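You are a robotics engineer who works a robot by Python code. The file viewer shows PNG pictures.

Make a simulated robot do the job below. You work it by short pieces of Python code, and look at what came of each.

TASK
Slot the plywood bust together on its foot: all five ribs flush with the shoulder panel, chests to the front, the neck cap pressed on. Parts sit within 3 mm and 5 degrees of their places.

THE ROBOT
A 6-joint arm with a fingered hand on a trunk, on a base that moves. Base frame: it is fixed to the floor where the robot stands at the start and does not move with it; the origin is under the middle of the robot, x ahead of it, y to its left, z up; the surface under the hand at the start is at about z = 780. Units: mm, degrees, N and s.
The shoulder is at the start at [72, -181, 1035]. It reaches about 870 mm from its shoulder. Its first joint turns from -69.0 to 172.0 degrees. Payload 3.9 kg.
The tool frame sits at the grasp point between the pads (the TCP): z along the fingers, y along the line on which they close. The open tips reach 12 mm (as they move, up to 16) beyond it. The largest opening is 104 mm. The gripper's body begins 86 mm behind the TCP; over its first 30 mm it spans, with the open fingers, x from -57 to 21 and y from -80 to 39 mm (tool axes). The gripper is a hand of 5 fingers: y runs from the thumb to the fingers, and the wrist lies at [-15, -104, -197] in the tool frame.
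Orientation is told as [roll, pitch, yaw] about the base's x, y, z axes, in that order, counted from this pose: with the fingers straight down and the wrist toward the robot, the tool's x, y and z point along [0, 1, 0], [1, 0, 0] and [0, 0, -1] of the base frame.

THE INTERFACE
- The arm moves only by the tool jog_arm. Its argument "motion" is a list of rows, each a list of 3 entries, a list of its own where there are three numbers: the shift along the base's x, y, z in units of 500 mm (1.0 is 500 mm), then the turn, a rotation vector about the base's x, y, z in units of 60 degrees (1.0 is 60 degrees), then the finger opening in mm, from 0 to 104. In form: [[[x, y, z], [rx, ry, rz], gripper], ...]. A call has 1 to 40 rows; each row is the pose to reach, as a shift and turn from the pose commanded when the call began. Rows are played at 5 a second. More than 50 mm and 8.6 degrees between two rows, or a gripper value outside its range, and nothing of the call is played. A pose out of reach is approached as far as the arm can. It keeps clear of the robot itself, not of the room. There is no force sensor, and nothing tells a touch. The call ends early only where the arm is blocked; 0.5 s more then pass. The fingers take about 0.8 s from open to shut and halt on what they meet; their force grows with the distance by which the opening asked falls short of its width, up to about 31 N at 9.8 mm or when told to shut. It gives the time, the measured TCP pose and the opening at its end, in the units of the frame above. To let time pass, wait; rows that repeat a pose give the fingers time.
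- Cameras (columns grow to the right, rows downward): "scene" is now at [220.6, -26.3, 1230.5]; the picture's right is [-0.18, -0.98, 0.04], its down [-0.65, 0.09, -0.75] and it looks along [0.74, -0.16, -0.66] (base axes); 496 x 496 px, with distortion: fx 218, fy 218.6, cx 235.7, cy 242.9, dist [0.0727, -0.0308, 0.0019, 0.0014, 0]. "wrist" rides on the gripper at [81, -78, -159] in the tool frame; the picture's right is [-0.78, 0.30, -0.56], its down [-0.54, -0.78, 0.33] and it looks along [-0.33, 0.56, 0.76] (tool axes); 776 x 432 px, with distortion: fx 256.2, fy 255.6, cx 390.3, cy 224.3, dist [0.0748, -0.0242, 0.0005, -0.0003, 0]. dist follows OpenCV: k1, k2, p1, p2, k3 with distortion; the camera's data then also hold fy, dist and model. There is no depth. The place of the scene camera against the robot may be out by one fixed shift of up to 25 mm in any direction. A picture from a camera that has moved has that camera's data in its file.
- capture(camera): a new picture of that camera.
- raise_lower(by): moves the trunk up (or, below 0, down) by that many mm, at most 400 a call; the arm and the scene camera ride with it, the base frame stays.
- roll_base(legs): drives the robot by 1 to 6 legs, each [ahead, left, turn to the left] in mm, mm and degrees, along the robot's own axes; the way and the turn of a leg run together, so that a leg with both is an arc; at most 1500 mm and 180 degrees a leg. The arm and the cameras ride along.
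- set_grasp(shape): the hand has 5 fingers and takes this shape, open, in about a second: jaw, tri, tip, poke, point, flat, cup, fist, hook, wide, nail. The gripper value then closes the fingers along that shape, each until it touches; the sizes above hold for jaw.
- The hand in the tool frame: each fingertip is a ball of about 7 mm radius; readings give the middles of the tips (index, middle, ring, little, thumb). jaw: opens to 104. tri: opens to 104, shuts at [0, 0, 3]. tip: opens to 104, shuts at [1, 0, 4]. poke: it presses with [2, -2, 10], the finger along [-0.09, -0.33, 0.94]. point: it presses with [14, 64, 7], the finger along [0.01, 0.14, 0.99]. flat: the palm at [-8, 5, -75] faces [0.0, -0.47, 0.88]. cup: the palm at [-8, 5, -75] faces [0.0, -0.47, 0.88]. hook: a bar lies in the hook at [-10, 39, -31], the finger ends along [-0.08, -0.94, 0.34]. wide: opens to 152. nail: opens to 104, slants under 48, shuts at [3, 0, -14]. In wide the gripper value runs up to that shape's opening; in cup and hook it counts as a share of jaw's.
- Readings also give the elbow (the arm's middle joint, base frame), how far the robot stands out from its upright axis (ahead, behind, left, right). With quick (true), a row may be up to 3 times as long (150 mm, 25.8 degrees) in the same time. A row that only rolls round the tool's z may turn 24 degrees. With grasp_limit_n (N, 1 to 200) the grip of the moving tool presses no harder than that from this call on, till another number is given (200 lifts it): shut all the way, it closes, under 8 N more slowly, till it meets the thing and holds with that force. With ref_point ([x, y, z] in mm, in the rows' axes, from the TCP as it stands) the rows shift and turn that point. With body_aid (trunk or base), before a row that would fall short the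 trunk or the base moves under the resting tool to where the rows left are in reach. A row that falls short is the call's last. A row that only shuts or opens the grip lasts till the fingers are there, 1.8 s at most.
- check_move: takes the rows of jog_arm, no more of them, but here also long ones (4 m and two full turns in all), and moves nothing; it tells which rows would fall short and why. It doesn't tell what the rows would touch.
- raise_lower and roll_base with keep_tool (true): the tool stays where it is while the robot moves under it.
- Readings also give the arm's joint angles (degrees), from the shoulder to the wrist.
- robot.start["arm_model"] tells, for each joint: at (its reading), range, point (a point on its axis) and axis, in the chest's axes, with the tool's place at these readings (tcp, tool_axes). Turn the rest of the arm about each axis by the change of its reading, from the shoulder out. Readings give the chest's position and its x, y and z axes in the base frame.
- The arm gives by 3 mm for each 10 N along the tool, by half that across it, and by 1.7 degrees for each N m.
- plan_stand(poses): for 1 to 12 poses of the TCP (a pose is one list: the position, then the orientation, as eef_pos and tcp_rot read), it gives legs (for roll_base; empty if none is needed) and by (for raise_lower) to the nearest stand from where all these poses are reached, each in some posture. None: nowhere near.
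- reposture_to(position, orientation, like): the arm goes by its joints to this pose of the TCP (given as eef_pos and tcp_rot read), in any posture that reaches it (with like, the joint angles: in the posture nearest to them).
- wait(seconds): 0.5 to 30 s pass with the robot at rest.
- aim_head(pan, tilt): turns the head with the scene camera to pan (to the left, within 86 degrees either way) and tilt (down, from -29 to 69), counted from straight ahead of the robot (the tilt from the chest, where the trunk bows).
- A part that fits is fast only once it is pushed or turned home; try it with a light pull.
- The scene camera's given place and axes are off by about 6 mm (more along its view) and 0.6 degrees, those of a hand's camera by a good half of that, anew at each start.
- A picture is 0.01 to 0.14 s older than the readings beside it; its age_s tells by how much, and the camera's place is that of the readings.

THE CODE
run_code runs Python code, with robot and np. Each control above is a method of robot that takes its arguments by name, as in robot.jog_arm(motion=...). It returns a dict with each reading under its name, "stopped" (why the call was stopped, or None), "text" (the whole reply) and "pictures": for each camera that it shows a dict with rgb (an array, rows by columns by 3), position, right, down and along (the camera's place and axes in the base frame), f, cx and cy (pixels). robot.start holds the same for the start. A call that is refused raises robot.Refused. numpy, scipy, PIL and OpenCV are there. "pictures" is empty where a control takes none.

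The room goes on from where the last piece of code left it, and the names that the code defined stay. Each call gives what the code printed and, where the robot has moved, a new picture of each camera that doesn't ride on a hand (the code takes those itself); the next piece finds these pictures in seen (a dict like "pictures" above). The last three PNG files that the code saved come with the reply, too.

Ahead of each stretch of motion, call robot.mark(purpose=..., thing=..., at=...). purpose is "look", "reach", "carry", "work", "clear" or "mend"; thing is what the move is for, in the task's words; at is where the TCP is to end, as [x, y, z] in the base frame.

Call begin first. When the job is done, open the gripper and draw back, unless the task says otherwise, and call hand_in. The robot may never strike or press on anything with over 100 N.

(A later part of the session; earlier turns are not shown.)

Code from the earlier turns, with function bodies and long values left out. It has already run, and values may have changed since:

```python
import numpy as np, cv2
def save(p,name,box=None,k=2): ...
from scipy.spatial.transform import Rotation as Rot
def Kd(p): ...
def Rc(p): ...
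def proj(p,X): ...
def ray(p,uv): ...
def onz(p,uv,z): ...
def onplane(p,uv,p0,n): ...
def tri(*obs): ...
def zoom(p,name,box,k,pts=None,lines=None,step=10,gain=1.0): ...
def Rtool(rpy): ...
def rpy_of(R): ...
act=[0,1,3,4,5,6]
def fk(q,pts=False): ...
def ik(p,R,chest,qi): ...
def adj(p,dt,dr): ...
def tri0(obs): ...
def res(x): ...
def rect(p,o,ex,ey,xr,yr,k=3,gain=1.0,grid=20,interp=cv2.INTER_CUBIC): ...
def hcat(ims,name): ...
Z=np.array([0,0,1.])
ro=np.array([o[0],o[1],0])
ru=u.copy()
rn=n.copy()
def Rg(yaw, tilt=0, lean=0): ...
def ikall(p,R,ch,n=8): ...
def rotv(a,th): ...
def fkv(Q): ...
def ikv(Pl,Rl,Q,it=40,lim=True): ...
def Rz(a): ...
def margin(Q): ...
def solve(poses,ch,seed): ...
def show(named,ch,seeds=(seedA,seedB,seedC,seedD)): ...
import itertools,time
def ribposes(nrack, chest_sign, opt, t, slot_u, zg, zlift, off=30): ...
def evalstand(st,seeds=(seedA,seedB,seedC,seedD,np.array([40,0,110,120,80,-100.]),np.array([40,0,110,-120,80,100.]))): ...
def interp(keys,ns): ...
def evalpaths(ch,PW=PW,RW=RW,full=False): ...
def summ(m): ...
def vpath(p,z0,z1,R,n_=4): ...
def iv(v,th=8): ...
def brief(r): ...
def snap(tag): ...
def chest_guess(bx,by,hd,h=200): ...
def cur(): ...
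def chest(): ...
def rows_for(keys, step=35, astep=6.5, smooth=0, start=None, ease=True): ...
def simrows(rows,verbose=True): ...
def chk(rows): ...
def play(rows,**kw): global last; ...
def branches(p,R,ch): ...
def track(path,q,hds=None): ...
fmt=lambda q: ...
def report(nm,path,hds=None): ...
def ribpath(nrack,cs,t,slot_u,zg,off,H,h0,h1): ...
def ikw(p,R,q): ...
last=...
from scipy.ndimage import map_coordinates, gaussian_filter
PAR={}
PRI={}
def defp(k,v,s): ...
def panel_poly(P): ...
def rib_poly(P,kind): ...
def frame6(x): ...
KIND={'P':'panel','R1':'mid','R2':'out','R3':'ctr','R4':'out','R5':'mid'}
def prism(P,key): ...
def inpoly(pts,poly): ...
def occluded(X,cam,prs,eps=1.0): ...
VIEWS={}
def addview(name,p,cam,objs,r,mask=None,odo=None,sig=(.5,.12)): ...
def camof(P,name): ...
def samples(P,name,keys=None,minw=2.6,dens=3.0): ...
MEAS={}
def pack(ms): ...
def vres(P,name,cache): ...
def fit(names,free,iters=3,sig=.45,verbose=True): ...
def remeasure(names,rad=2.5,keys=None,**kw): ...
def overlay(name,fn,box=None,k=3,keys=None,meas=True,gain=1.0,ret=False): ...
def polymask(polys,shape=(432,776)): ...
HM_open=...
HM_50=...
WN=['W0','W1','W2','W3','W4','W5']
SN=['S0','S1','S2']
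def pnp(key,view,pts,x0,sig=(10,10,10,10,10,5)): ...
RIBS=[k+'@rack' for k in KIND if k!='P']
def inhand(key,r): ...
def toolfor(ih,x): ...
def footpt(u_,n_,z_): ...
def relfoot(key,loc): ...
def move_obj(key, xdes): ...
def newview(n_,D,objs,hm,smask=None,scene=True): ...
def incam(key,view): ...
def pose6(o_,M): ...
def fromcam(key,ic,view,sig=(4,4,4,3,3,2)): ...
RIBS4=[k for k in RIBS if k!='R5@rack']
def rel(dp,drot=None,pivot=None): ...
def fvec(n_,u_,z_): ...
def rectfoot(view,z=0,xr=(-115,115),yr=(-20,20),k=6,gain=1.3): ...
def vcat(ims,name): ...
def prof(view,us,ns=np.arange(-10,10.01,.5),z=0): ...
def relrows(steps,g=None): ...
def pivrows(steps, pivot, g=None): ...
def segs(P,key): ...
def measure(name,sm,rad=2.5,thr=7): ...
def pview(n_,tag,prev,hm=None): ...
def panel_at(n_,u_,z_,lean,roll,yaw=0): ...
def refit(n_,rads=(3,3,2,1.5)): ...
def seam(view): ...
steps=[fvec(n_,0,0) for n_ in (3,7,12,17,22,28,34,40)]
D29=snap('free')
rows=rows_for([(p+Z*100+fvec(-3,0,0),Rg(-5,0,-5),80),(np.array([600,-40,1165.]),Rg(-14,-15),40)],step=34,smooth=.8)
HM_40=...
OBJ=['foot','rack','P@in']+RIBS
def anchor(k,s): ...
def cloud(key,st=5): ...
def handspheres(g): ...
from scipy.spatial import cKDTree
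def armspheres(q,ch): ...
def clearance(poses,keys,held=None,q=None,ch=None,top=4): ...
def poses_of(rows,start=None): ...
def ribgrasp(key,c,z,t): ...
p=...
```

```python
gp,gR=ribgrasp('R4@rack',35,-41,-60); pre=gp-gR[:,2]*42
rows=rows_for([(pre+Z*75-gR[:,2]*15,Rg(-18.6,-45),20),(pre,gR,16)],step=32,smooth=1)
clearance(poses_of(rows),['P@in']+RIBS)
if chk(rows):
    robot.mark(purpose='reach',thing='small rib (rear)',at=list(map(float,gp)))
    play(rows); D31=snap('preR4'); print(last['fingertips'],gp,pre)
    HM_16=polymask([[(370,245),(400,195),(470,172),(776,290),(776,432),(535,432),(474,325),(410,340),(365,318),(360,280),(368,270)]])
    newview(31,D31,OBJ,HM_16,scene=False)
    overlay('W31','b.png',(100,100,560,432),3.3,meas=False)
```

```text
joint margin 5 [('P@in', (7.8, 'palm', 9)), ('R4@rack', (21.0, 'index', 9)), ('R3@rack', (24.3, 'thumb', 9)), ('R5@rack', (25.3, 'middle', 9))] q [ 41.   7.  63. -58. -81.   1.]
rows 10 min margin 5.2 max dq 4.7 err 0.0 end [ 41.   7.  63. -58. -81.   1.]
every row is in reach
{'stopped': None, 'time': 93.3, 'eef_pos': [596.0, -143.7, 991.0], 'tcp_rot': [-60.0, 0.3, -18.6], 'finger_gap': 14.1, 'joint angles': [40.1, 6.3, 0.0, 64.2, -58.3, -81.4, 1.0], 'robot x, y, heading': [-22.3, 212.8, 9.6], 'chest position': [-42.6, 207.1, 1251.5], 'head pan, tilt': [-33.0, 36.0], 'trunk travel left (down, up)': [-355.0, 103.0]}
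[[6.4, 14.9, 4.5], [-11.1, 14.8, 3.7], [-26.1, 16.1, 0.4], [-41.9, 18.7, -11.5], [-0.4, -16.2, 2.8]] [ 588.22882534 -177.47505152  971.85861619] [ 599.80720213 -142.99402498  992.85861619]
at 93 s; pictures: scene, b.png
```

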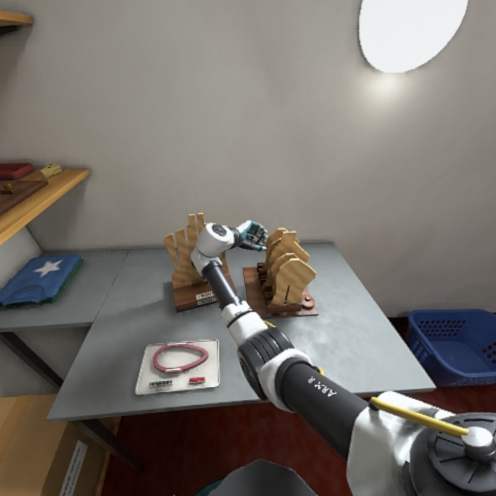

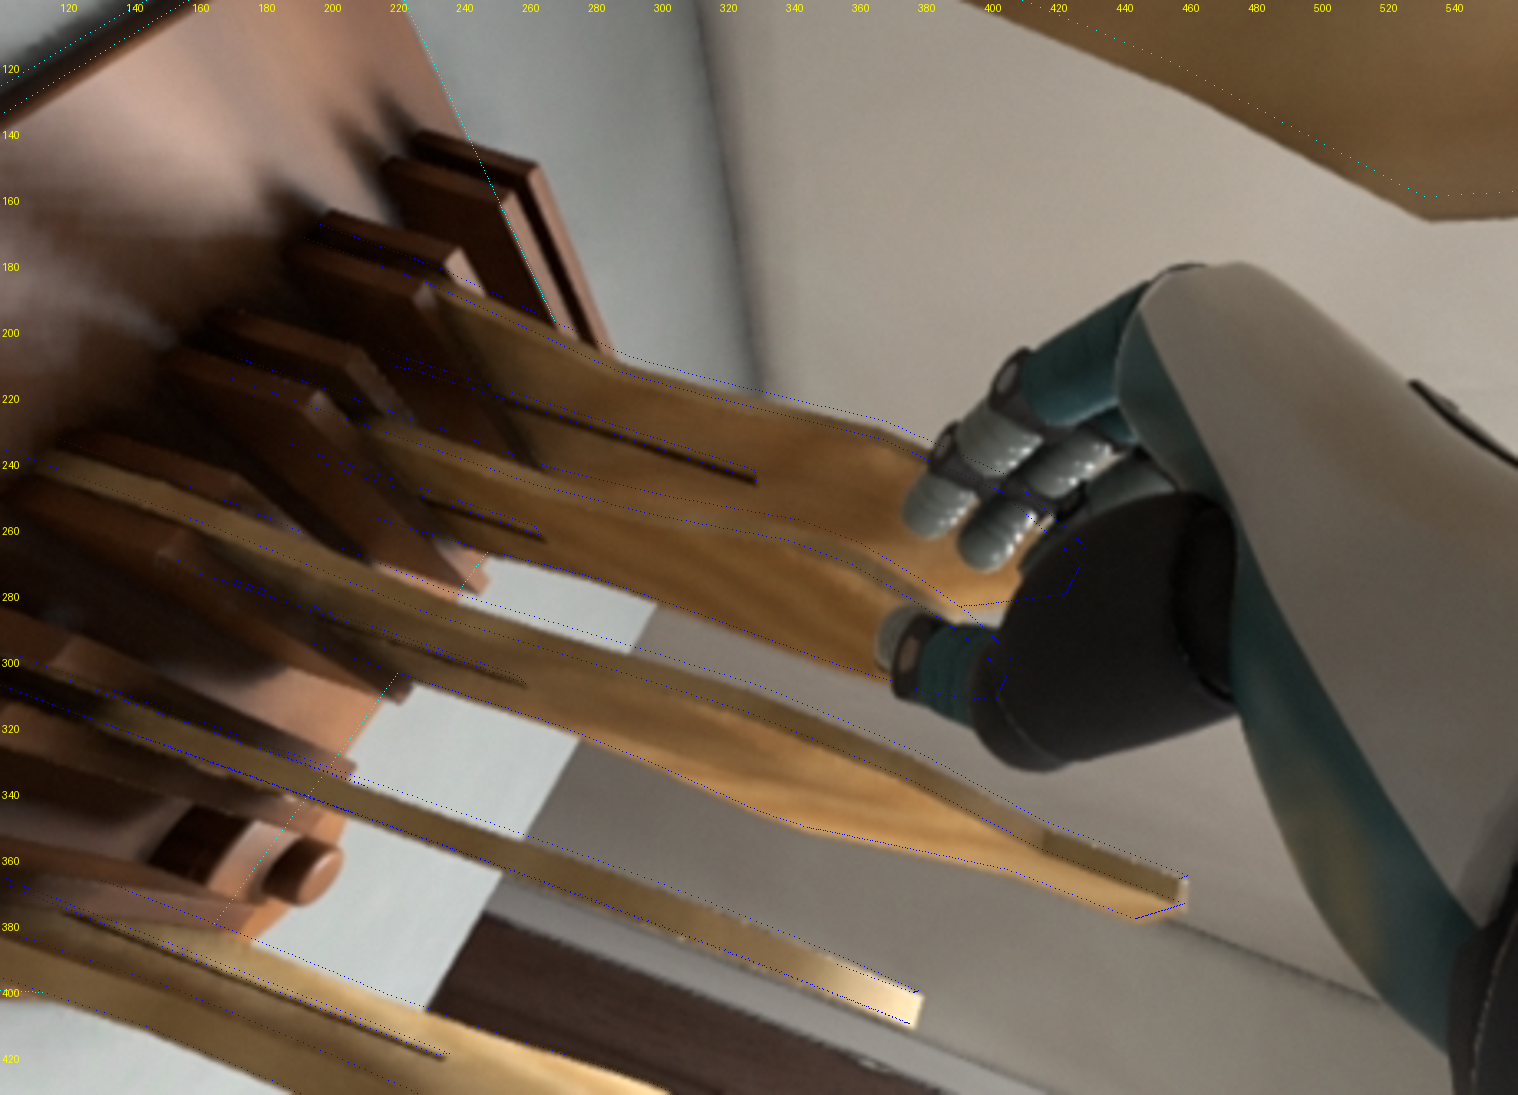

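```python
# old views saw the foot before it slid: keep them on their own copy of it
_prism=prism
def prism(P,key):
    if key=='foot' and 'useFoot0' in P:
        Q=dict(P); Q['foot']=P['foot0']; return _prism(Q,key)
    return _prism(P,key)
for v in WN+SN: VIEWS[v]['objs']=[k for k in VIEWS[v]['objs'] if k!='foot']; MEAS[v].pop('foot',None)
for k in RIBS: anchor(k,[2,2,2,1,1,.4])
anchor('rack',[2,2,1,.5]); anchor('foot',[2,2,.7,.5]); anchor('P@in',[2,2,2,1,1,1])
VS=WN+['S0','S1','W30','S30','W31']
for rad in (2.5,1.5):
    remeasure(['W31'],rad); fit(VS,['mW','mS','shS','odo0','foot','P@in','rack','P@rack','mid','out','ctr','rslot']+RIBS+['v_'+v for v in VS],1,verbose=rad<2)
for k in ['mW','foot','P@in','rack','rslot','v_W31']+RIBS: print(k,PAR[k].round(2),fit.sd[k].round(2))
def toolpose(view):
    # true tool pose behind a fitted wrist view
    V=VIEWS[view]; c=camof(PAR,view); P2=dict(PAR); P2['v_'+view]=np.zeros(6); c0=camof(P2,view)
    M=Rc(c).T@Rc(c0); r=V['r']; return c['position']+M@(np.array(r['eef_pos'])-c0['position']),M@Rtool(r['tcp_rot'])
print(toolpose('W31')[0].round(1),last['eef_pos'])
gp,gR=ribgrasp('R4@rack',35,-41,-60); print(gp, gR.T@(gp-cur()[0]))
```

```text
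{'W0': (536, 0.23), 'W1': (240, 0.18), 'W2': (153, 0.26), 'W3': (425, 0.17), 'W4': (508, 0.29), 'W5': (504, 0.23), 'S0': (239, 0.13), 'S1': (187, 0.21), 'W30': (853, 0.25), 'S30': (115, 0.22), 'W31': (1116, 0.14)}
mW [ 1.2   0.65  0.45 -0.02 -0.16  0.05] [0.6  0.71 0.56 0.08 0.07 0.08]
foot [672.48  58.71  -6.18 818.7 ] [0.77 0.61 0.14 0.4 ]
P@in [671.62  59.03 838.19  -6.35  -1.37   0.07] [0.74 0.59 0.41 0.1  0.07 0.06]
rack [ 557.7  -204.28  -18.75  788.12] [0.69 0.58 0.1  0.34]
rslot [  3.23   5.     8.15 108.53 144.68 178.87] [0.09 1.   4.   0.93 3.23 3.65]
v_W31 [-0.32 -0.28 -0.17 -0.17  0.02 -0.04] [0.46 0.39 0.39 0.07 0.07 0.08]
R1@rack [ 463.26 -172.76 1026.19  161.35    0.08    0.09] [0.66 0.66 0.47 0.1  0.07 0.19]
R2@rack [ 501.38 -185.37 1012.71  -18.78    0.02   -0.26] [0.67 0.79 0.45 0.12 0.06 0.28]
R3@rack [ 539.4  -197.57 1066.23  161.22   -0.03   -0.02] [0.7  0.91 0.38 0.1  0.06 0.25]
R4@rack [ 576.97 -211.   1013.01  -18.7     0.13    0.1 ] [0.68 0.79 0.48 0.13 0.1  0.29]
R5@rack [ 614.69 -223.59 1025.88  161.19    0.02    0.24] [0.66 0.67 0.45 0.14 0.1  0.22]
[ 596.6 -143.4  990.4] [596.0, -143.7, 991.0]
[ 588.12134502 -177.75605354  972.07055853] [-0.99887997  3.45333909 39.58899379]
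at 93 s; pictures: none, as the robot has not moved
```

```python
def grasp(gp,gR,g_open,g_close=2.0,lim=12,back=17):
    play(rows_for([(gp-gR[:,2]*back,gR,g_open)],step=13,ease=False))
    e=gR.T@(gp-cur()[0]); print('left',e.round(1))
    if abs(e[1])>3: print('not centred'); return False
    rows=rows_for([(gp,gR,g_open)],step=9,ease=False); rows.append([rows[-1][0],rows[-1][1],g_close])
    play(rows,grasp_limit_n=lim); print(last['fingertips'],(gR.T@(gp-cur()[0])).round(1)); return True
grasp(gp,gR,16); D32=snap('gripR4')
HM_g=polymask([[(366,255),(380,228),(400,200),(470,172),(776,290),(776,432),(535,432),(474,322),(410,334),(388,312),(364,298)]])
newview(32,D32,OBJ,HM_g,scene=False); overlay('W32','b.png',(100,100,560,432),3.3,meas=False)
```

```text
{'stopped': None, 'time': 94.3, 'eef_pos': [593.5, -161.1, 982.0], 'tcp_rot': [-59.8, -0.3, -18.6], 'finger_gap': 14.0, 'joint angles': [38.5, 8.5, 0.0, 64.8, -56.5, -80.0, 1.9], 'robot x, y, heading': [-22.3, 212.8, 9.6], 'chest position': [-42.7, 206.9, 1251.5], 'head pan, tilt': [-33.0, 36.0], 'trunk travel left (down, up)': [-355.0, 103.0]}
left [-0.2  0.2 20.1]
{'stopped': None, 'time': 96.8, 'eef_pos': [588.9, -180.5, 971.3], 'tcp_rot': [-60.6, 0.0, -18.5], 'finger_gap': 0.0, 'joint angles': [36.7, 10.5, 0.0, 65.2, -55.1, -78.9, 2.1], 'robot x, y, heading': [-22.4, 212.8, 9.5], 'chest position': [-42.7, 206.8, 1251.5], 'head pan, tilt': [-33.0, 36.0], 'trunk travel left (down, up)': [-355.0, 103.0]}
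[[5.7, 6.8, 3.7], [-10.9, 7.4, 4.0], [-28.5, 6.5, 0.3], [-42.3, 3.0, -11.3], [0.1, -9.2, 3.2]] [ 0.5 -1.6 -2.4]
at 97 s; pictures: scene, b.png
```

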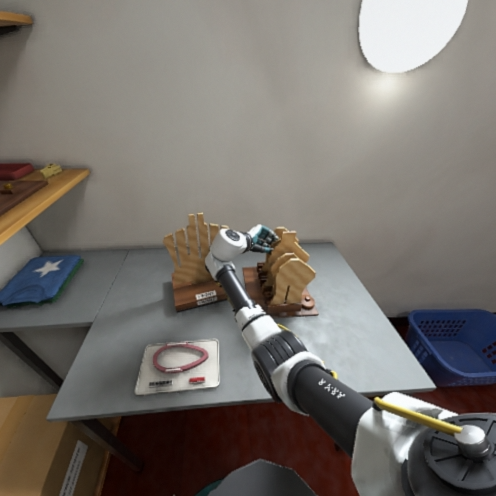

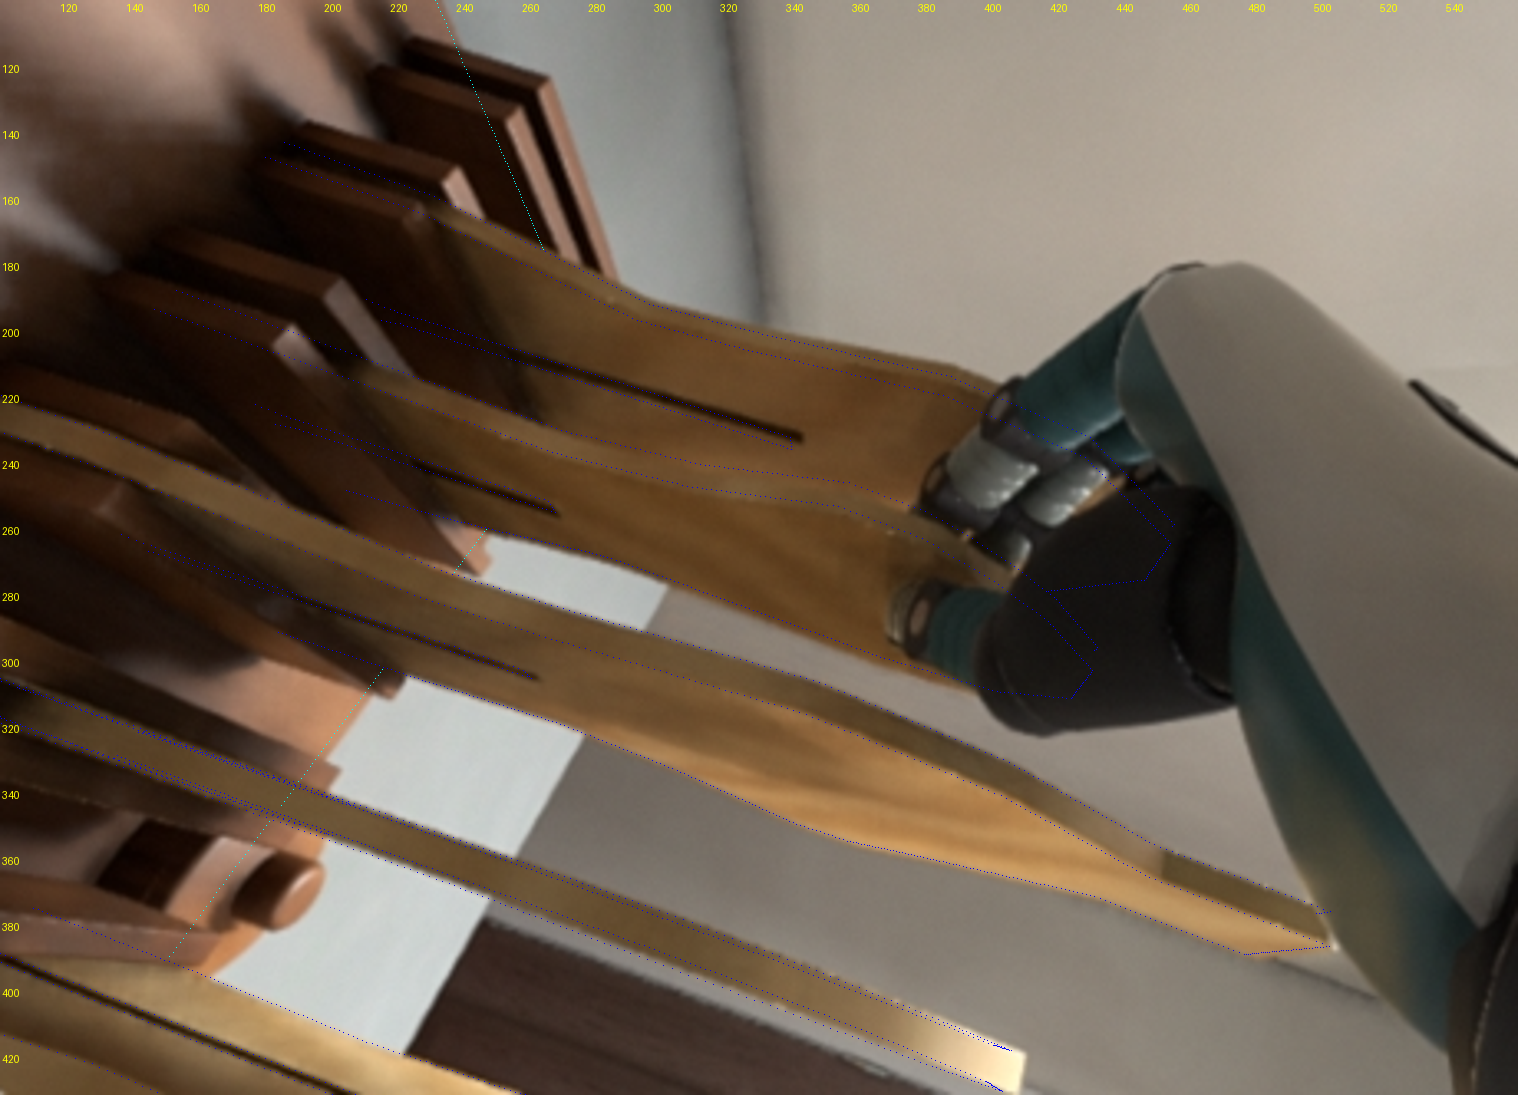

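```python
def rview(n_,tag,key,prevkey,prevview,objs,hm=None,scene=False,rads=(4,3,2,1.5),free=(),smask=None,sig=(4,4,4,4,4,3)):
    D=snap(tag); newview(n_,D,list(objs)+[key],HM_g if hm is None else hm,smask,scene=scene); vs=['W%d'%n_]+(['S%d'%n_] if scene else [])
    fromcam(key,incam(prevkey,prevview),vs[0],sig)
    rfit(vs,key,rads,free); return D
def rfit(vs,key,rads=(3,2,1.5),free=()):
    for rad in rads:
        anchor(key,PRI[key][1]); remeasure(vs,rad); fit(vs,[key]+list(free)+['v_'+v for v in vs],2,verbose=rad<2)
    print(key,PAR[key].round(2),fit.sd[key].round(2),'v',PAR['v_'+vs[0]].round(2))
    for k in free: print(k,PAR[k].round(2))
    p,R=toolpose(vs[0]); o_,M=frame6(PAR[key]); print('tips in part',((np.array(VIEWS[vs[0]]['r']['fingertips'])@R.T+p-o_)@M).round(1).tolist())
RK=[k for k in RIBS if k!='R4@rack']
defp('R4@32',PAR['R4@rack'],[2,2,1,2,2,1]); VIEWS['W32']['objs']=['rack']+RK+['R4@32']; rfit(['W32'],'R4@32',(2,1.5))
robot.mark(purpose='carry',thing='small rib (rear)',at=list(map(float,footpt(72,-35,205))))
p,R=cur(); play(rows_for([(p+Z*70,R,2)],step=20)); print(last['fingertips'])
D33=rview(33,'liftR4','R4@33','R4@32','W32',['rack','P@in']+RK)
overlay('W33','b.png',(100,100,560,432),3.3)
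```

```text
{'W32': (980, 0.16)}
R4@32 [ 574.39 -211.06 1012.47  -19.28   -0.66    0.02] [0.15 1.49 0.59 0.14 0.19 0.41] v [-1.88  0.1  -0.47 -0.25  0.01 -0.09]
tips in part [[33.8, -50.1, 9.7], [25.4, -35.9, 10.6], [19.9, -18.7, 9.9], [23.2, -1.0, 6.6], [31.2, -44.9, -6.2]]
{'stopped': None, 'time': 98.4, 'eef_pos': [587.3, -180.2, 1041.7], 'tcp_rot': [-60.2, -0.1, -19.0], 'finger_gap': 0.0, 'joint angles': [41.6, 11.0, 0.0, 70.9, -53.6, -84.6, -6.6], 'robot x, y, heading': [-22.3, 212.8, 9.6], 'chest position': [-42.5, 206.8, 1251.5], 'head pan, tilt': [-33.0, 36.0], 'trunk travel left (down, up)': [-355.0, 103.0]}
[[6.2, 8.0, 3.6], [-10.9, 7.4, 4.0], [-27.6, 5.0, 0.1], [-42.3, 3.0, -11.3], [0.0, -8.2, 3.4]]
{'W33': (933, 0.24)}
R4@33 [ 576.36 -214.49 1085.18  -19.      0.03    0.73] [0.3  2.32 1.88 0.17 0.19 0.38] v [-3.4  -0.47 -0.89 -0.34 -0.06 -0.05]
tips in part [[36.4, -54.6, 7.1], [27.8, -39.8, 6.6], [23.0, -23.4, 4.1], [25.8, -5.0, 2.1], [33.5, -49.1, -9.1]]
at 98 s; pictures: scene, b.png
```

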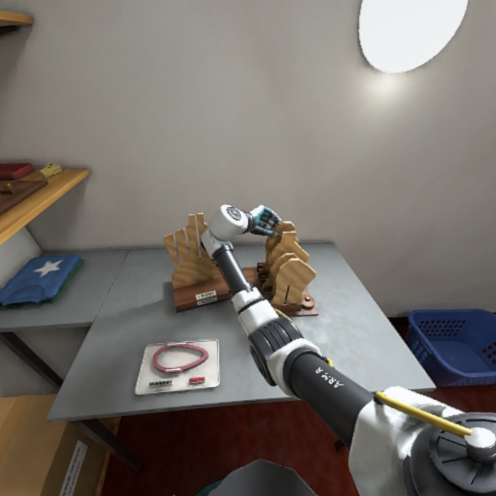

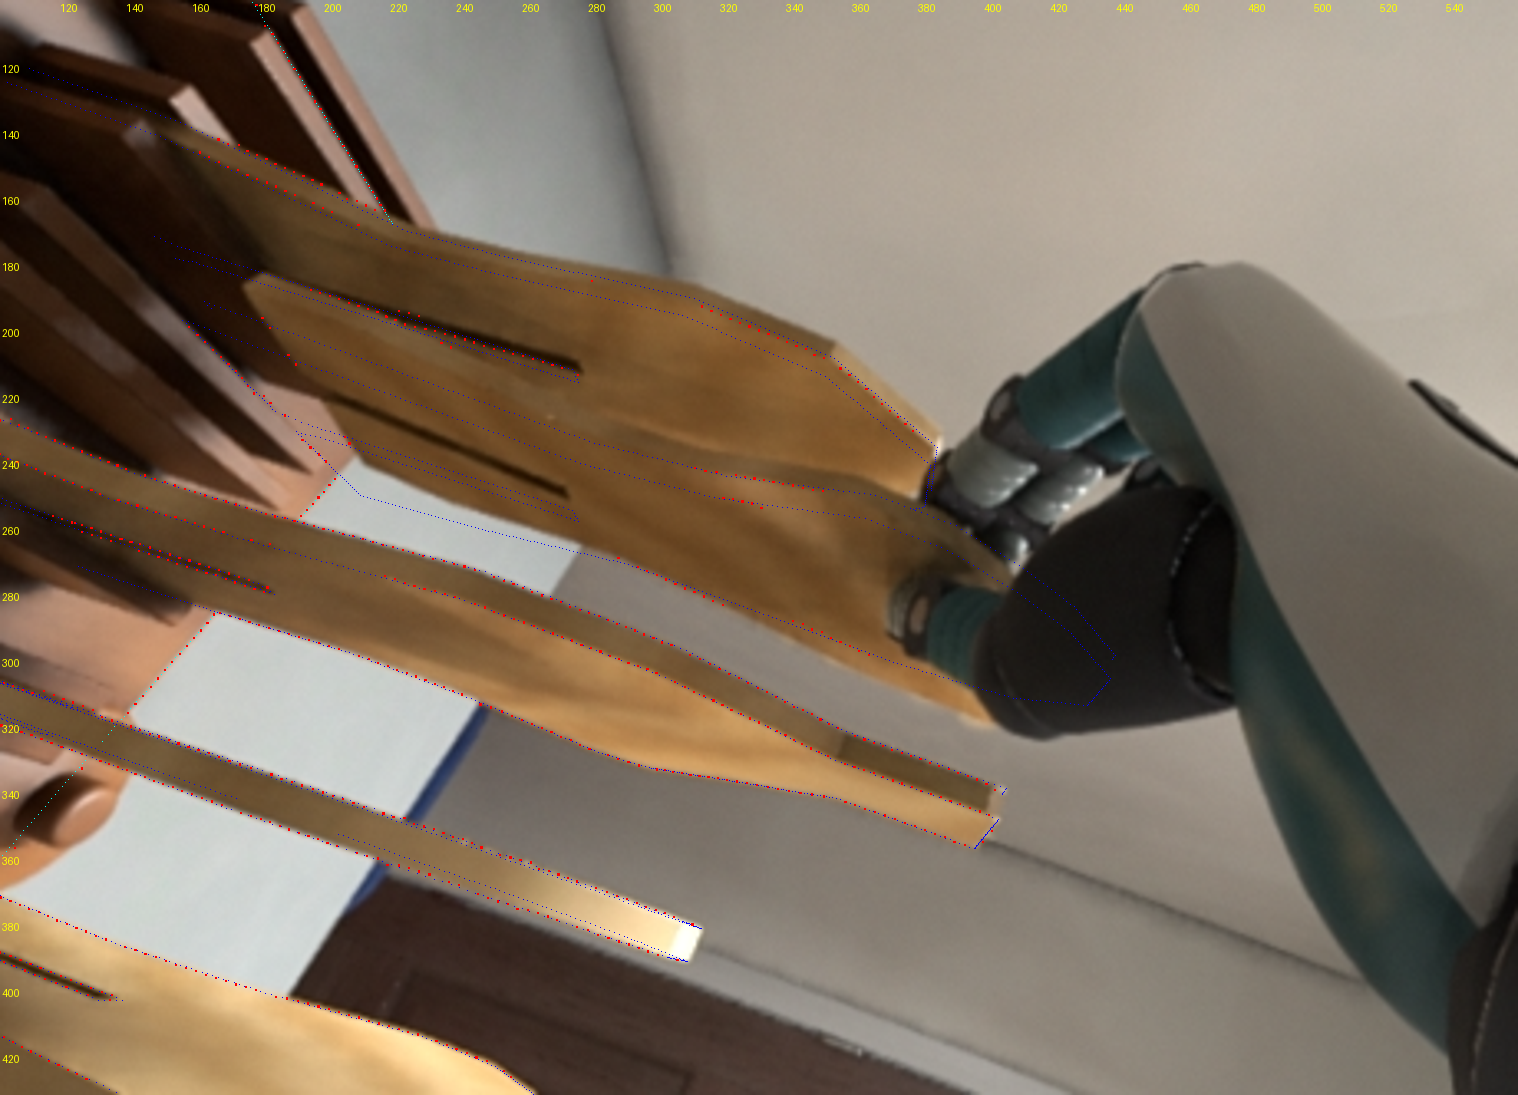

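```python
def coarse(view,key,pivot,rng_=(6,6,4),st=(.5,1.5,1.5),tr=0):
    V=VIEWS[view]; c=camof(PAR,view); sm=samples(PAR,view,[key],minw=1.5,dens=4)
    S=segs(PAR,key); i=np.array([s[1] for s in sm]); s_=np.array([s[2] for s in sm]); X=S[i,0]+(S[i,1]-S[i,0])*s_[:,None]; N=np.array([s[4] for s in sm])
    im=np.log(np.asarray(c['rgb'],float)+25); gx=gaussian_filter(im,(1,1,0),order=(0,1,0)); gy=gaussian_filter(im,(1,1,0),order=(1,0,0))
    o_,M=frame6(PAR[key]); H,W=im.shape[:2]; best=[]
    for a in np.arange(-rng_[0],rng_[0]+.01,st[0]):
      for b in np.arange(-rng_[1],rng_[1]+.01,st[1]):
        for d in np.arange(-rng_[2],rng_[2]+.01,st[2]):
            Rm=Rot.from_rotvec(M@np.radians([a,b,d])).as_matrix(); u=proj(c,(X-pivot)@Rm.T+pivot)
            xi=np.clip(u[:,0].round().astype(int),0,W-1); yi=np.clip(u[:,1].round().astype(int),0,H-1)
            g=np.linalg.norm(gx[yi,xi]*N[:,:1]+gy[yi,xi]*N[:,1:],axis=1); best.append((np.minimum(g,.08).mean(),a,b,d))
    best.sort(reverse=True); _,a,b,d=best[0]; print('coarse',np.round(best[0],3))
    Rm=Rot.from_rotvec(M@np.radians([a,b,d])).as_matrix(); defp(key,pose6(pivot+Rm@(o_-pivot),Rm@M),PRI[key][1])
def rview(n_,tag,key,prevkey,prevview,objs,hm=None,scene=False,rads=(3,2,1.5),free=(),smask=None,sig=(2,2,2,2,2,2),search=True):
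    D=snap(tag); newview(n_,D,list(objs)+[key],HM_g if hm is None else hm,smask,scene=scene); vs=['W%d'%n_]+(['S%d'%n_] if scene else [])
    fromcam(key,incam(prevkey,prevview),vs[0],sig)
    if search: coarse(vs[0],key,cur()[0]+cur()[1][:,2]*3)
    rfit(vs,key,rads,free); return D
for v in ('W32','W33'):
    PAR['v_'+v]=np.zeros(6)
PAR['R4@32']=PAR['R4@rack'].copy()
fromcam('R4@33',incam('R4@32','W32'),'W33',(2,2,2,2,2,2)); coarse('W33','R4@33',cur()[0]+cur()[1][:,2]*3)
VIEWS['W33']['objs']=['rack','P@in']+RK+['R4@33']
for rad in (3,2,1.5):
    remeasure(['W33'],rad,keys=['R4@33']); fit(['W33'],['R4@33'],2)
print(PAR['R4@33'].round(2))
overlay('W33','b.png',(140,140,460,340),4.7,gain=1.4)
```

```text
coarse [ 0.067 -5.5   -6.    -2.5  ]
{'W33': (222, 0.16)}
{'W33': (227, 0.14)}
{'W33': (225, 0.13)}
[ 569.   -208.99 1084.53  -25.37   -5.24   -0.19]
at 98 s; pictures: b.png
```

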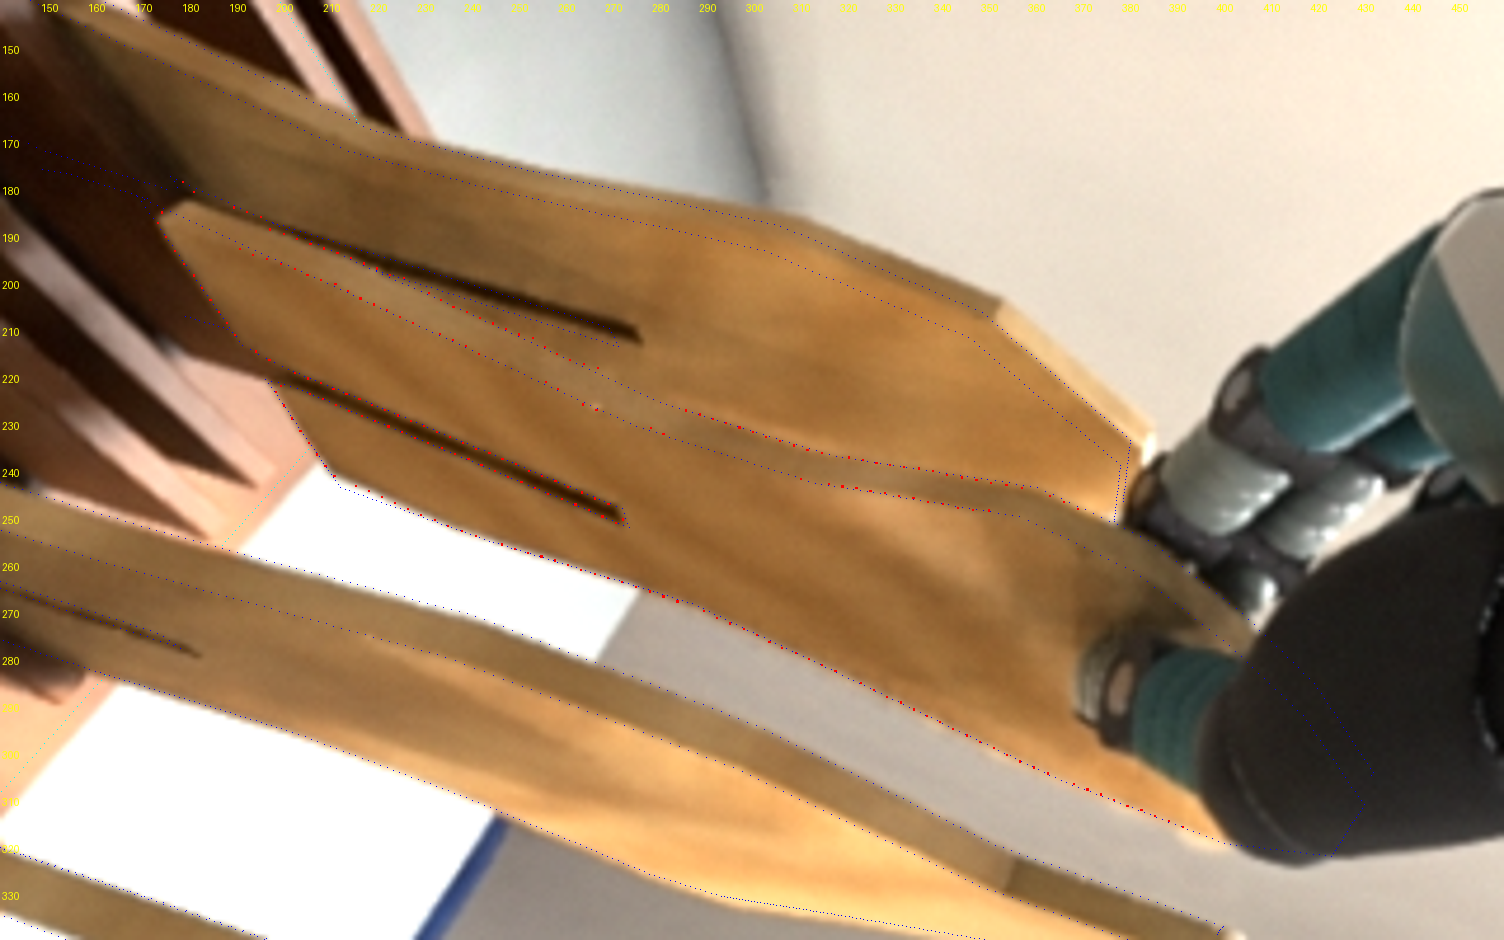

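```python
SEAT={'out':224.6,'mid':238.7,'ctr':279.8}
def ribtarget(kind,slot_u,h,dn=0,du=0):
    oP,MP=frame6(PAR['P@in']); M=np.c_[-MP[:,2],MP[:,1],MP[:,0]]
    return pose6(oP+MP@np.array([slot_u+du,SEAT[kind]+h,dn]),M)
def inhand_v(key,view):
    p,R=toolpose(view); o_,M=frame6(PAR[key]); return R.T@(o_-p),R.T@M
def heldcloud(key,view):
    p,R=toolpose(view); return (cloud(key,10)-p)@R
def relpanel(key,kind,slot_u):
    oP,MP=frame6(PAR['P@in']); o_,M=frame6(PAR[key]); L=-PAR[kind][15]
    f=lambda v:((o_+M@np.array(v,float)-oP)@MP-[slot_u,0,0])
    b=f([0,-L,0]); t=f([0,0,0]); E=Rot.from_matrix(MP.T@M@np.array([[0,0,-1],[0,1,0],[1,0,0.]])).as_rotvec(degrees=True)
    print('bottom u %.1f n %.1f z %.1f | top u %.1f n %.1f  above seat %.1f | rot about u,z,n'%(b[0],b[2],b[1],t[0],t[2],t[1]-SEAT[kind]),E.round(1)); return b,t,E
ih=inhand_v('R4@33','W33'); HC=heldcloud('R4@33','W33')
hov=toolfor(ih,ribtarget('out',71.8,240)); print(hov[0].round(0),rpy_of(hov[1]).round(0))
o4=PAR['R4@33'].copy()
k1=toolfor(ih,np.r_[o4[:3]+Z*130+ru*15+rn*4,-20,0,0])
k2=toolfor(ih,np.r_[o4[:2]+(ru*55-rn*5)[:2],1315,-5,0,0])
k3=toolfor(ih,np.r_[footpt(10,-80,0)[:2],1318,62,0,0])
k4=toolfor(ih,ribtarget('out',71.8,248,dn=-22))
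rows=rows_for([k1+(2,),k2+(2,),k3+(2,),k4+(2,),hov+(2,)],step=30,astep=6,smooth=1.3)
clearance(poses_of(rows)[1:],['P@in']+RK,held=HC); chk(rows)
```

```text
[ 636.  135. 1259.] [-61.   5.  90.]
joint margin 3 [('P@in', (8.0, 'held', 20)), ('R5@rack', (23.7, 'held', 0)), ('R3@rack', (26.4, 'held', 5)), ('R2@rack', (67.8, 'held', 4))] q [  60.    4.  105.   30. -101.  -83.]
rows 26 min margin 2.6 max dq 8.1 err 0.0 end [  60.    4.  105.   30. -101.  -83.]
every row is in reach
at 98 s; pictures: scene
```

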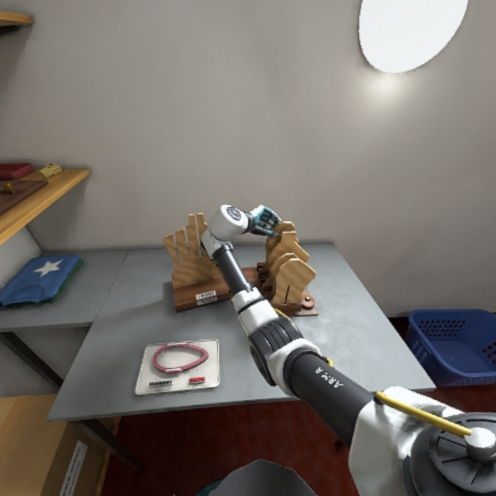

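```python
k2=toolfor(ih,np.r_[o4[:2]+(ru*55+rn*5)[:2],1305,2,0,0])
k3=toolfor(ih,np.r_[footpt(25,-92,0)[:2],1318,70,0,0])
k4=toolfor(ih,ribtarget('out',76,252,dn=-45))
rows=rows_for([k1+(2,),k2+(2,),k3+(2,),k4+(2,),hov+(2,)],step=30,astep=6,smooth=1.2)
clearance(poses_of(rows)[1:],['P@in']+RK,held=HC)
if chk(rows):
    play(rows); print(last['fingertips'])
    D34=rview(34,'hovR4','R4@34','R4@33','W33',['foot','P@in'],scene=True,smask=None,free=['P@in'])
    relpanel('R4@34','out',71.8); overlay('W34','b.png',(40,80,460,380),3.6,gain=1.2); overlay('S34','a.png',(120,120,280,320),5)
```

```text
joint margin -1 [('P@in', (10.3, 'held', 24)), ('R5@rack', (23.5, 'held', 0)), ('R3@rack', (26.3, 'thumb', 0)), ('R2@rack', (69.9, 'held', 4))] q [  60.    4.  105.   30. -101.  -83.]
rows 26 min margin -0.9 max dq 6.8 err 0.0 end [  60.    4.  105.   30. -101.  -83.]
would fall short: row 20, 21 (row 20: joint 5 at its end (1 is at the shoulder); short by 8.0 mm and 3.0 degrees; another posture of the arm reaches the last pose; with body_aid the robot looks for a place from which the rows are in reach)
at 98 s; pictures: scene
```

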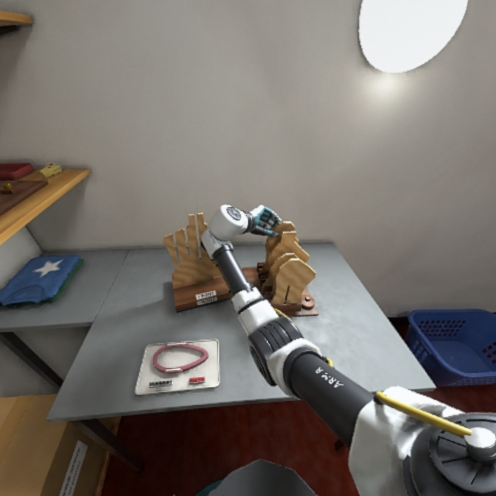

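```python
for n3,y3,r3 in [(-70,40,0),(-70,40,8),(-70,40,-8),(-80,55,8),(-80,55,-8),(-60,25,0)]:
    k3=toolfor(ih,np.r_[footpt(20,n3,0)[:2],1312,y3,0,r3]); k4=toolfor(ih,np.r_[footpt(80,-35,0)[:2],1315,74,0,0])
    rows=rows_for([k1+(2,),k2+(2,),k3+(2,),k4+(2,),hov+(2,)],step=30,astep=6,smooth=1.2)
    print(n3,y3,r3,end=' '); clearance(poses_of(rows)[1:-3],['P@in']+RK,held=HC,top=2)
```

```text
-70 40 0 joint margin 2 [('P@in', (8.0, 'held', 18)), ('R5@rack', (23.6, 'held', 0))] q [  61.   -8.  107.    9. -105.  -81.]
-70 40 8 joint margin 5 [('P@in', (14.9, 'held', 19)), ('R5@rack', (23.7, 'held', 0))] q [  61.   -8.  107.    9. -106.  -81.]
-70 40 -8 joint margin -0 [('P@in', (0.4, 'held', 18)), ('R5@rack', (23.5, 'held', 0))] q [  61.   -8.  108.    8. -105.  -82.]
-80 55 8 joint margin 1 [('P@in', (16.9, 'held', 19)), ('R5@rack', (23.5, 'held', 0))] q [  61.   -7.  108.   10. -107.  -80.]
-80 55 -8 joint margin 6 [('P@in', (0.5, 'held', 18)), ('R5@rack', (23.5, 'held', 0))] q [  60.   -7.  109.    9. -105.  -82.]
-60 25 0 joint margin -1 [('P@in', (3.4, 'held', 19)), ('R5@rack', (23.7, 'held', 0))] q [  61.   -8.  107.    8. -105.  -81.]
at 98 s; pictures: none, as the robot has not moved
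```

```python
k3=toolfor(ih,np.r_[footpt(20,-74,0)[:2],1312,42,0,8]); k4=toolfor(ih,np.r_[footpt(80,-33,0)[:2],1315,74,0,2])
rows=rows_for([k1+(2,),k2+(2,),k3+(2,),k4+(2,),hov+(2,)],step=30,astep=6,smooth=1.2)
clearance(poses_of(rows)[1:],['P@in']+RK,held=HC)
if chk(rows):
    play(rows); print(last['fingertips'])
    anchor('P@in',[.5,.5,.3,.3,.7,.2])
    D34=rview(34,'hovR4','R4@34','R4@33','W33',['foot','P@in'],scene=True,smask=None,free=['P@in'])
    relpanel('R4@34','out',71.8); overlay('W34','b.png',(40,80,460,380),3.6,gain=1.2); overlay('S34','a.png',(120,120,280,320),5)
```

```text
joint margin 5 [('P@in', (10.3, 'held', 24)), ('R5@rack', (23.5, 'held', 0)), ('R3@rack', (26.3, 'thumb', 0)), ('R2@rack', (69.9, 'held', 4))] q [  60.    4.  105.   30. -101.  -83.]
rows 26 min margin 5.0 max dq 9.3 err 0.0 end [  60.    4.  105.   30. -101.  -83.]
every row is in reach
{'stopped': None, 'time': 104.8, 'eef_pos': [637.3, 136.7, 1258.3], 'tcp_rot': [-60.7, 5.1, 89.9], 'finger_gap': 0.0, 'joint angles': [59.9, 3.0, 0.0, 105.3, 29.4, -101.3, -83.2], 'robot x, y, heading': [-22.3, 212.8, 9.5], 'chest position': [-42.5, 207.6, 1251.5], 'head pan, tilt': [-33.0, 36.0], 'trunk travel left (down, up)': [-355.0, 103.0]}
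[[6.4, 8.6, 5.6], [-10.9, 7.4, 4.0], [-27.0, 4.9, -0.2], [-42.3, 3.0, -11.3], [-0.9, -8.5, 3.2]]
coarse [ 0.077  1.     1.5   -1.   ]
{'W34': (612, 0.24), 'S34': (147, 0.28)}
R4@34 [ 671.79  135.53 1299.83   84.13    1.24   -1.26] [0.96 0.57 0.55 0.15 0.09 0.16] v [ 0.12  0.03 -0.56 -0.18  0.13  0.14]
P@in [671.74  57.12 837.91  -6.72  -0.96  -0.27]
tips in part [[35.3, -50.1, 6.7], [27.9, -34.3, 7.3], [23.2, -18.2, 6.4], [24.9, 0.7, 5.6], [31.9, -41.4, -9.6]]
bottom u 0.1 n -0.1 z 235.4 | top u 3.9 n -1.4  above seat 237.8 | rot about u,z,n [-0.3  0.8 -0.9]
at 105 s; pictures: scene, b.png, a.png
```

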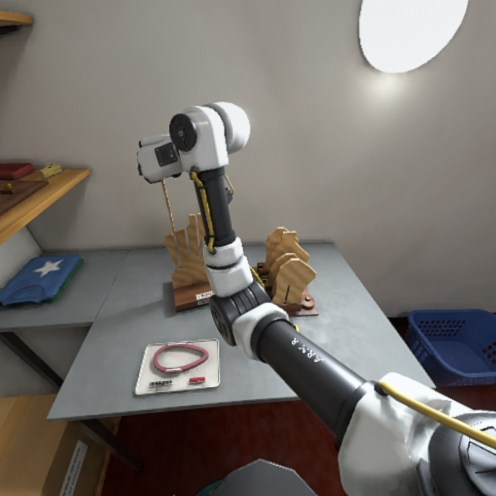

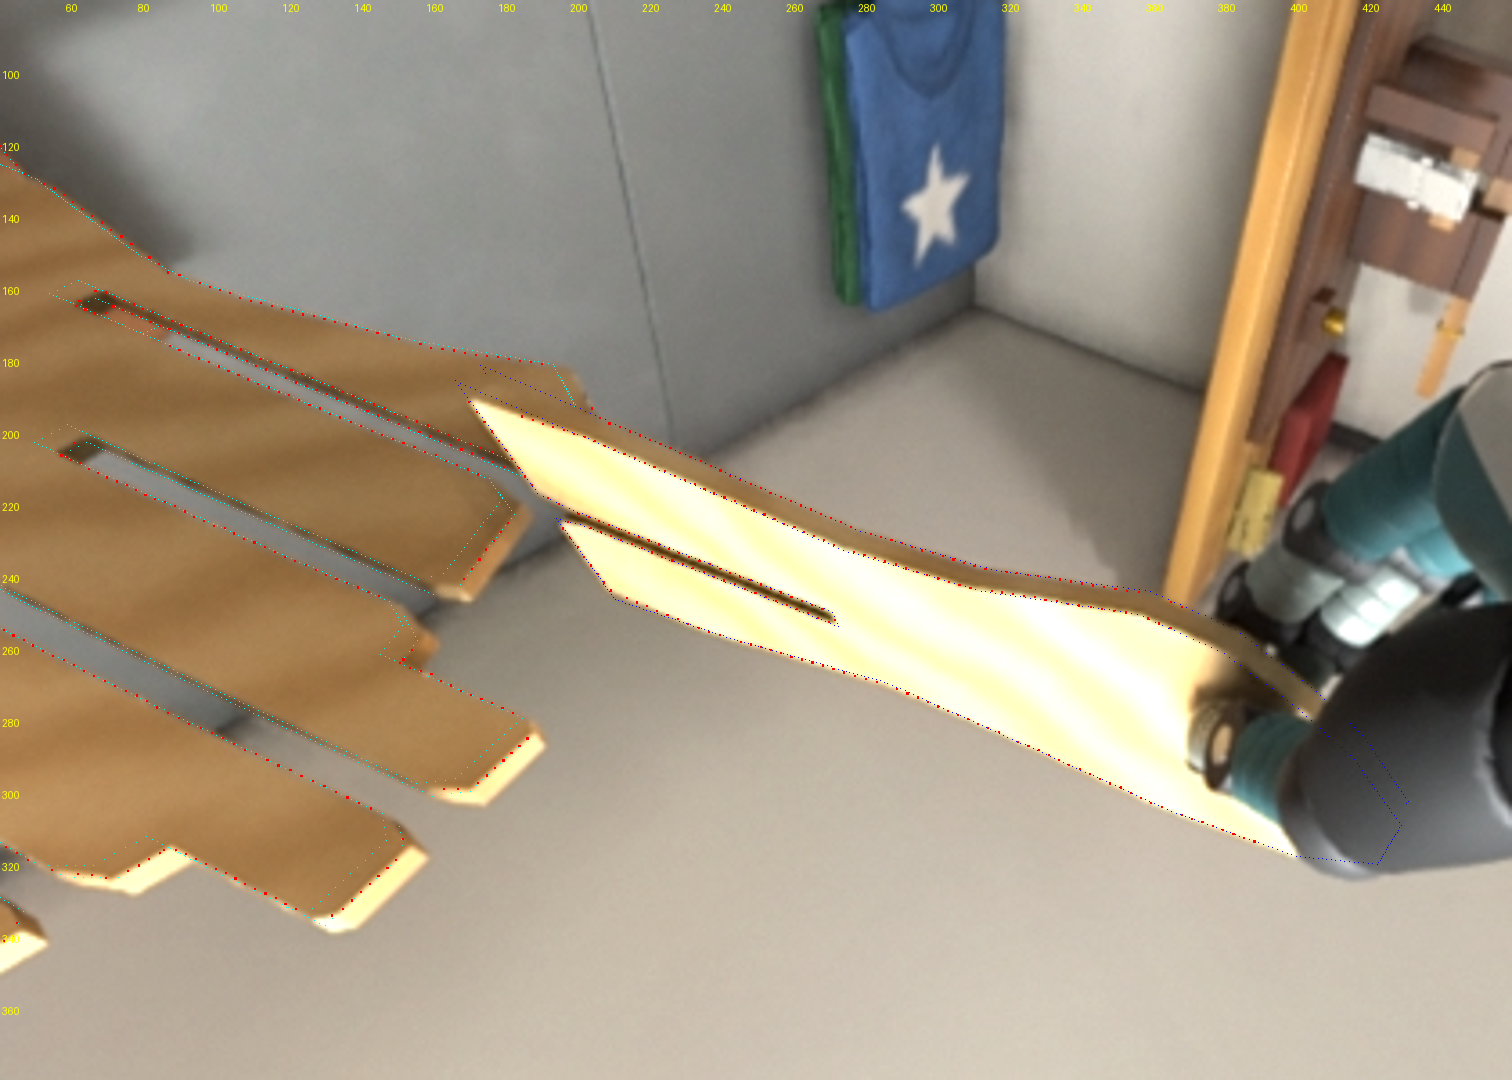

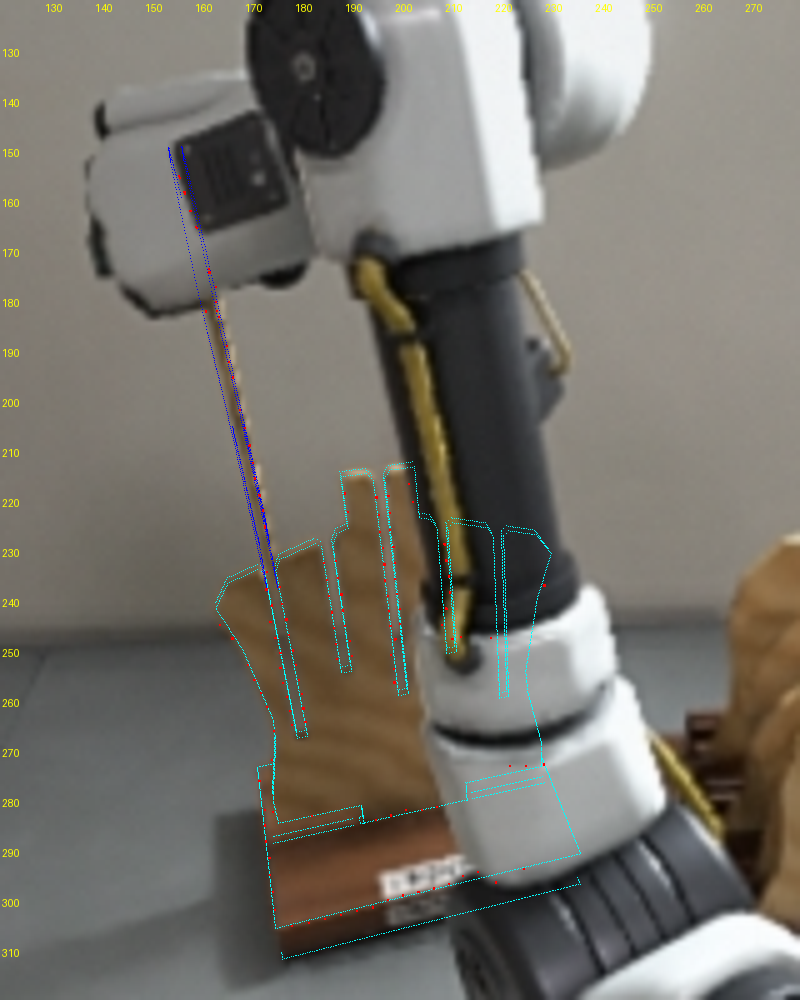

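```python
def coarse_view(view,keys,rng_=7,st=1.0):
    c=camof(PAR,view); sm=samples(PAR,view,keys,minw=2,dens=4); X=[];N=[]
    for key in keys:
        S=segs(PAR,key)
        for s in sm:
            if s[0]==key: X.append(S[s[1],0]+(S[s[1],1]-S[s[1],0])*s[2]); N.append(s[4])
    X=np.array(X); N=np.array(N); ang=(np.degrees(np.arctan2(N[:,1],N[:,0]))%180//20).astype(int); w=1/np.sqrt(np.bincount(ang)[ang])
    im=np.log(np.asarray(c['rgb'],float)+25); gx=gaussian_filter(im,(.8,.8,0),order=(0,1,0)); gy=gaussian_filter(im,(.8,.8,0),order=(1,0,0)); H,W=im.shape[:2]; R=Rc(VIEWS[view]['p']); best=[]
    g_=np.arange(-rng_,rng_+.01,st)
    for d in itertools.product(g_,g_,g_):
        u=proj(c,X-R.T@np.array(d)); xi=np.clip(u[:,0].round().astype(int),0,W-1); yi=np.clip(u[:,1].round().astype(int),0,H-1)
        g=np.linalg.norm(gx[yi,xi]*N[:,:1]+gy[yi,xi]*N[:,1:],axis=1); best.append(((np.minimum(g,.12)*w).sum()/w.sum(),)+d)
    best.sort(reverse=True); print('coarse view',view,np.round(best[0],3)); PAR['v_'+view][:3]+=best[0][1:]
PAR['P@in']=np.array([671.62,59.03,838.19,-6.35,-1.37,0.07]); ic=incam('R4@34','W34'); PAR['v_W34']=np.zeros(6)
coarse_view('W34',['P@in']); fromcam('R4@34',ic,'W34',(2,2,2,2,2,2))
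PRI['v_W34']=(np.zeros(6),np.array([4,4,4,.5,.5,.5]))
for rad in (2.5,1.5):
    remeasure(['W34'],rad); fit(['W34'],['R4@34','v_W34'],2)
print(PAR['v_W34'].round(2)); relpanel('R4@34','out',71.8)
overlay('W34','b.png',(0,60,320,380),4,gain=1.2)
```

```text
coarse view W34 [ 0.111 -4.    -4.    -2.   ]
{'W34': (707, 0.21)}
{'W34': (689, 0.19)}
[-2.68 -2.55 -0.24  0.01  0.39 -0.29]
bottom u -0.1 n -0.0 z 230.6 | top u 4.1 n 1.5  above seat 232.9 | rot about u,z,n [ 0.4  0.2 -1.1]
at 105 s; pictures: b.png
```

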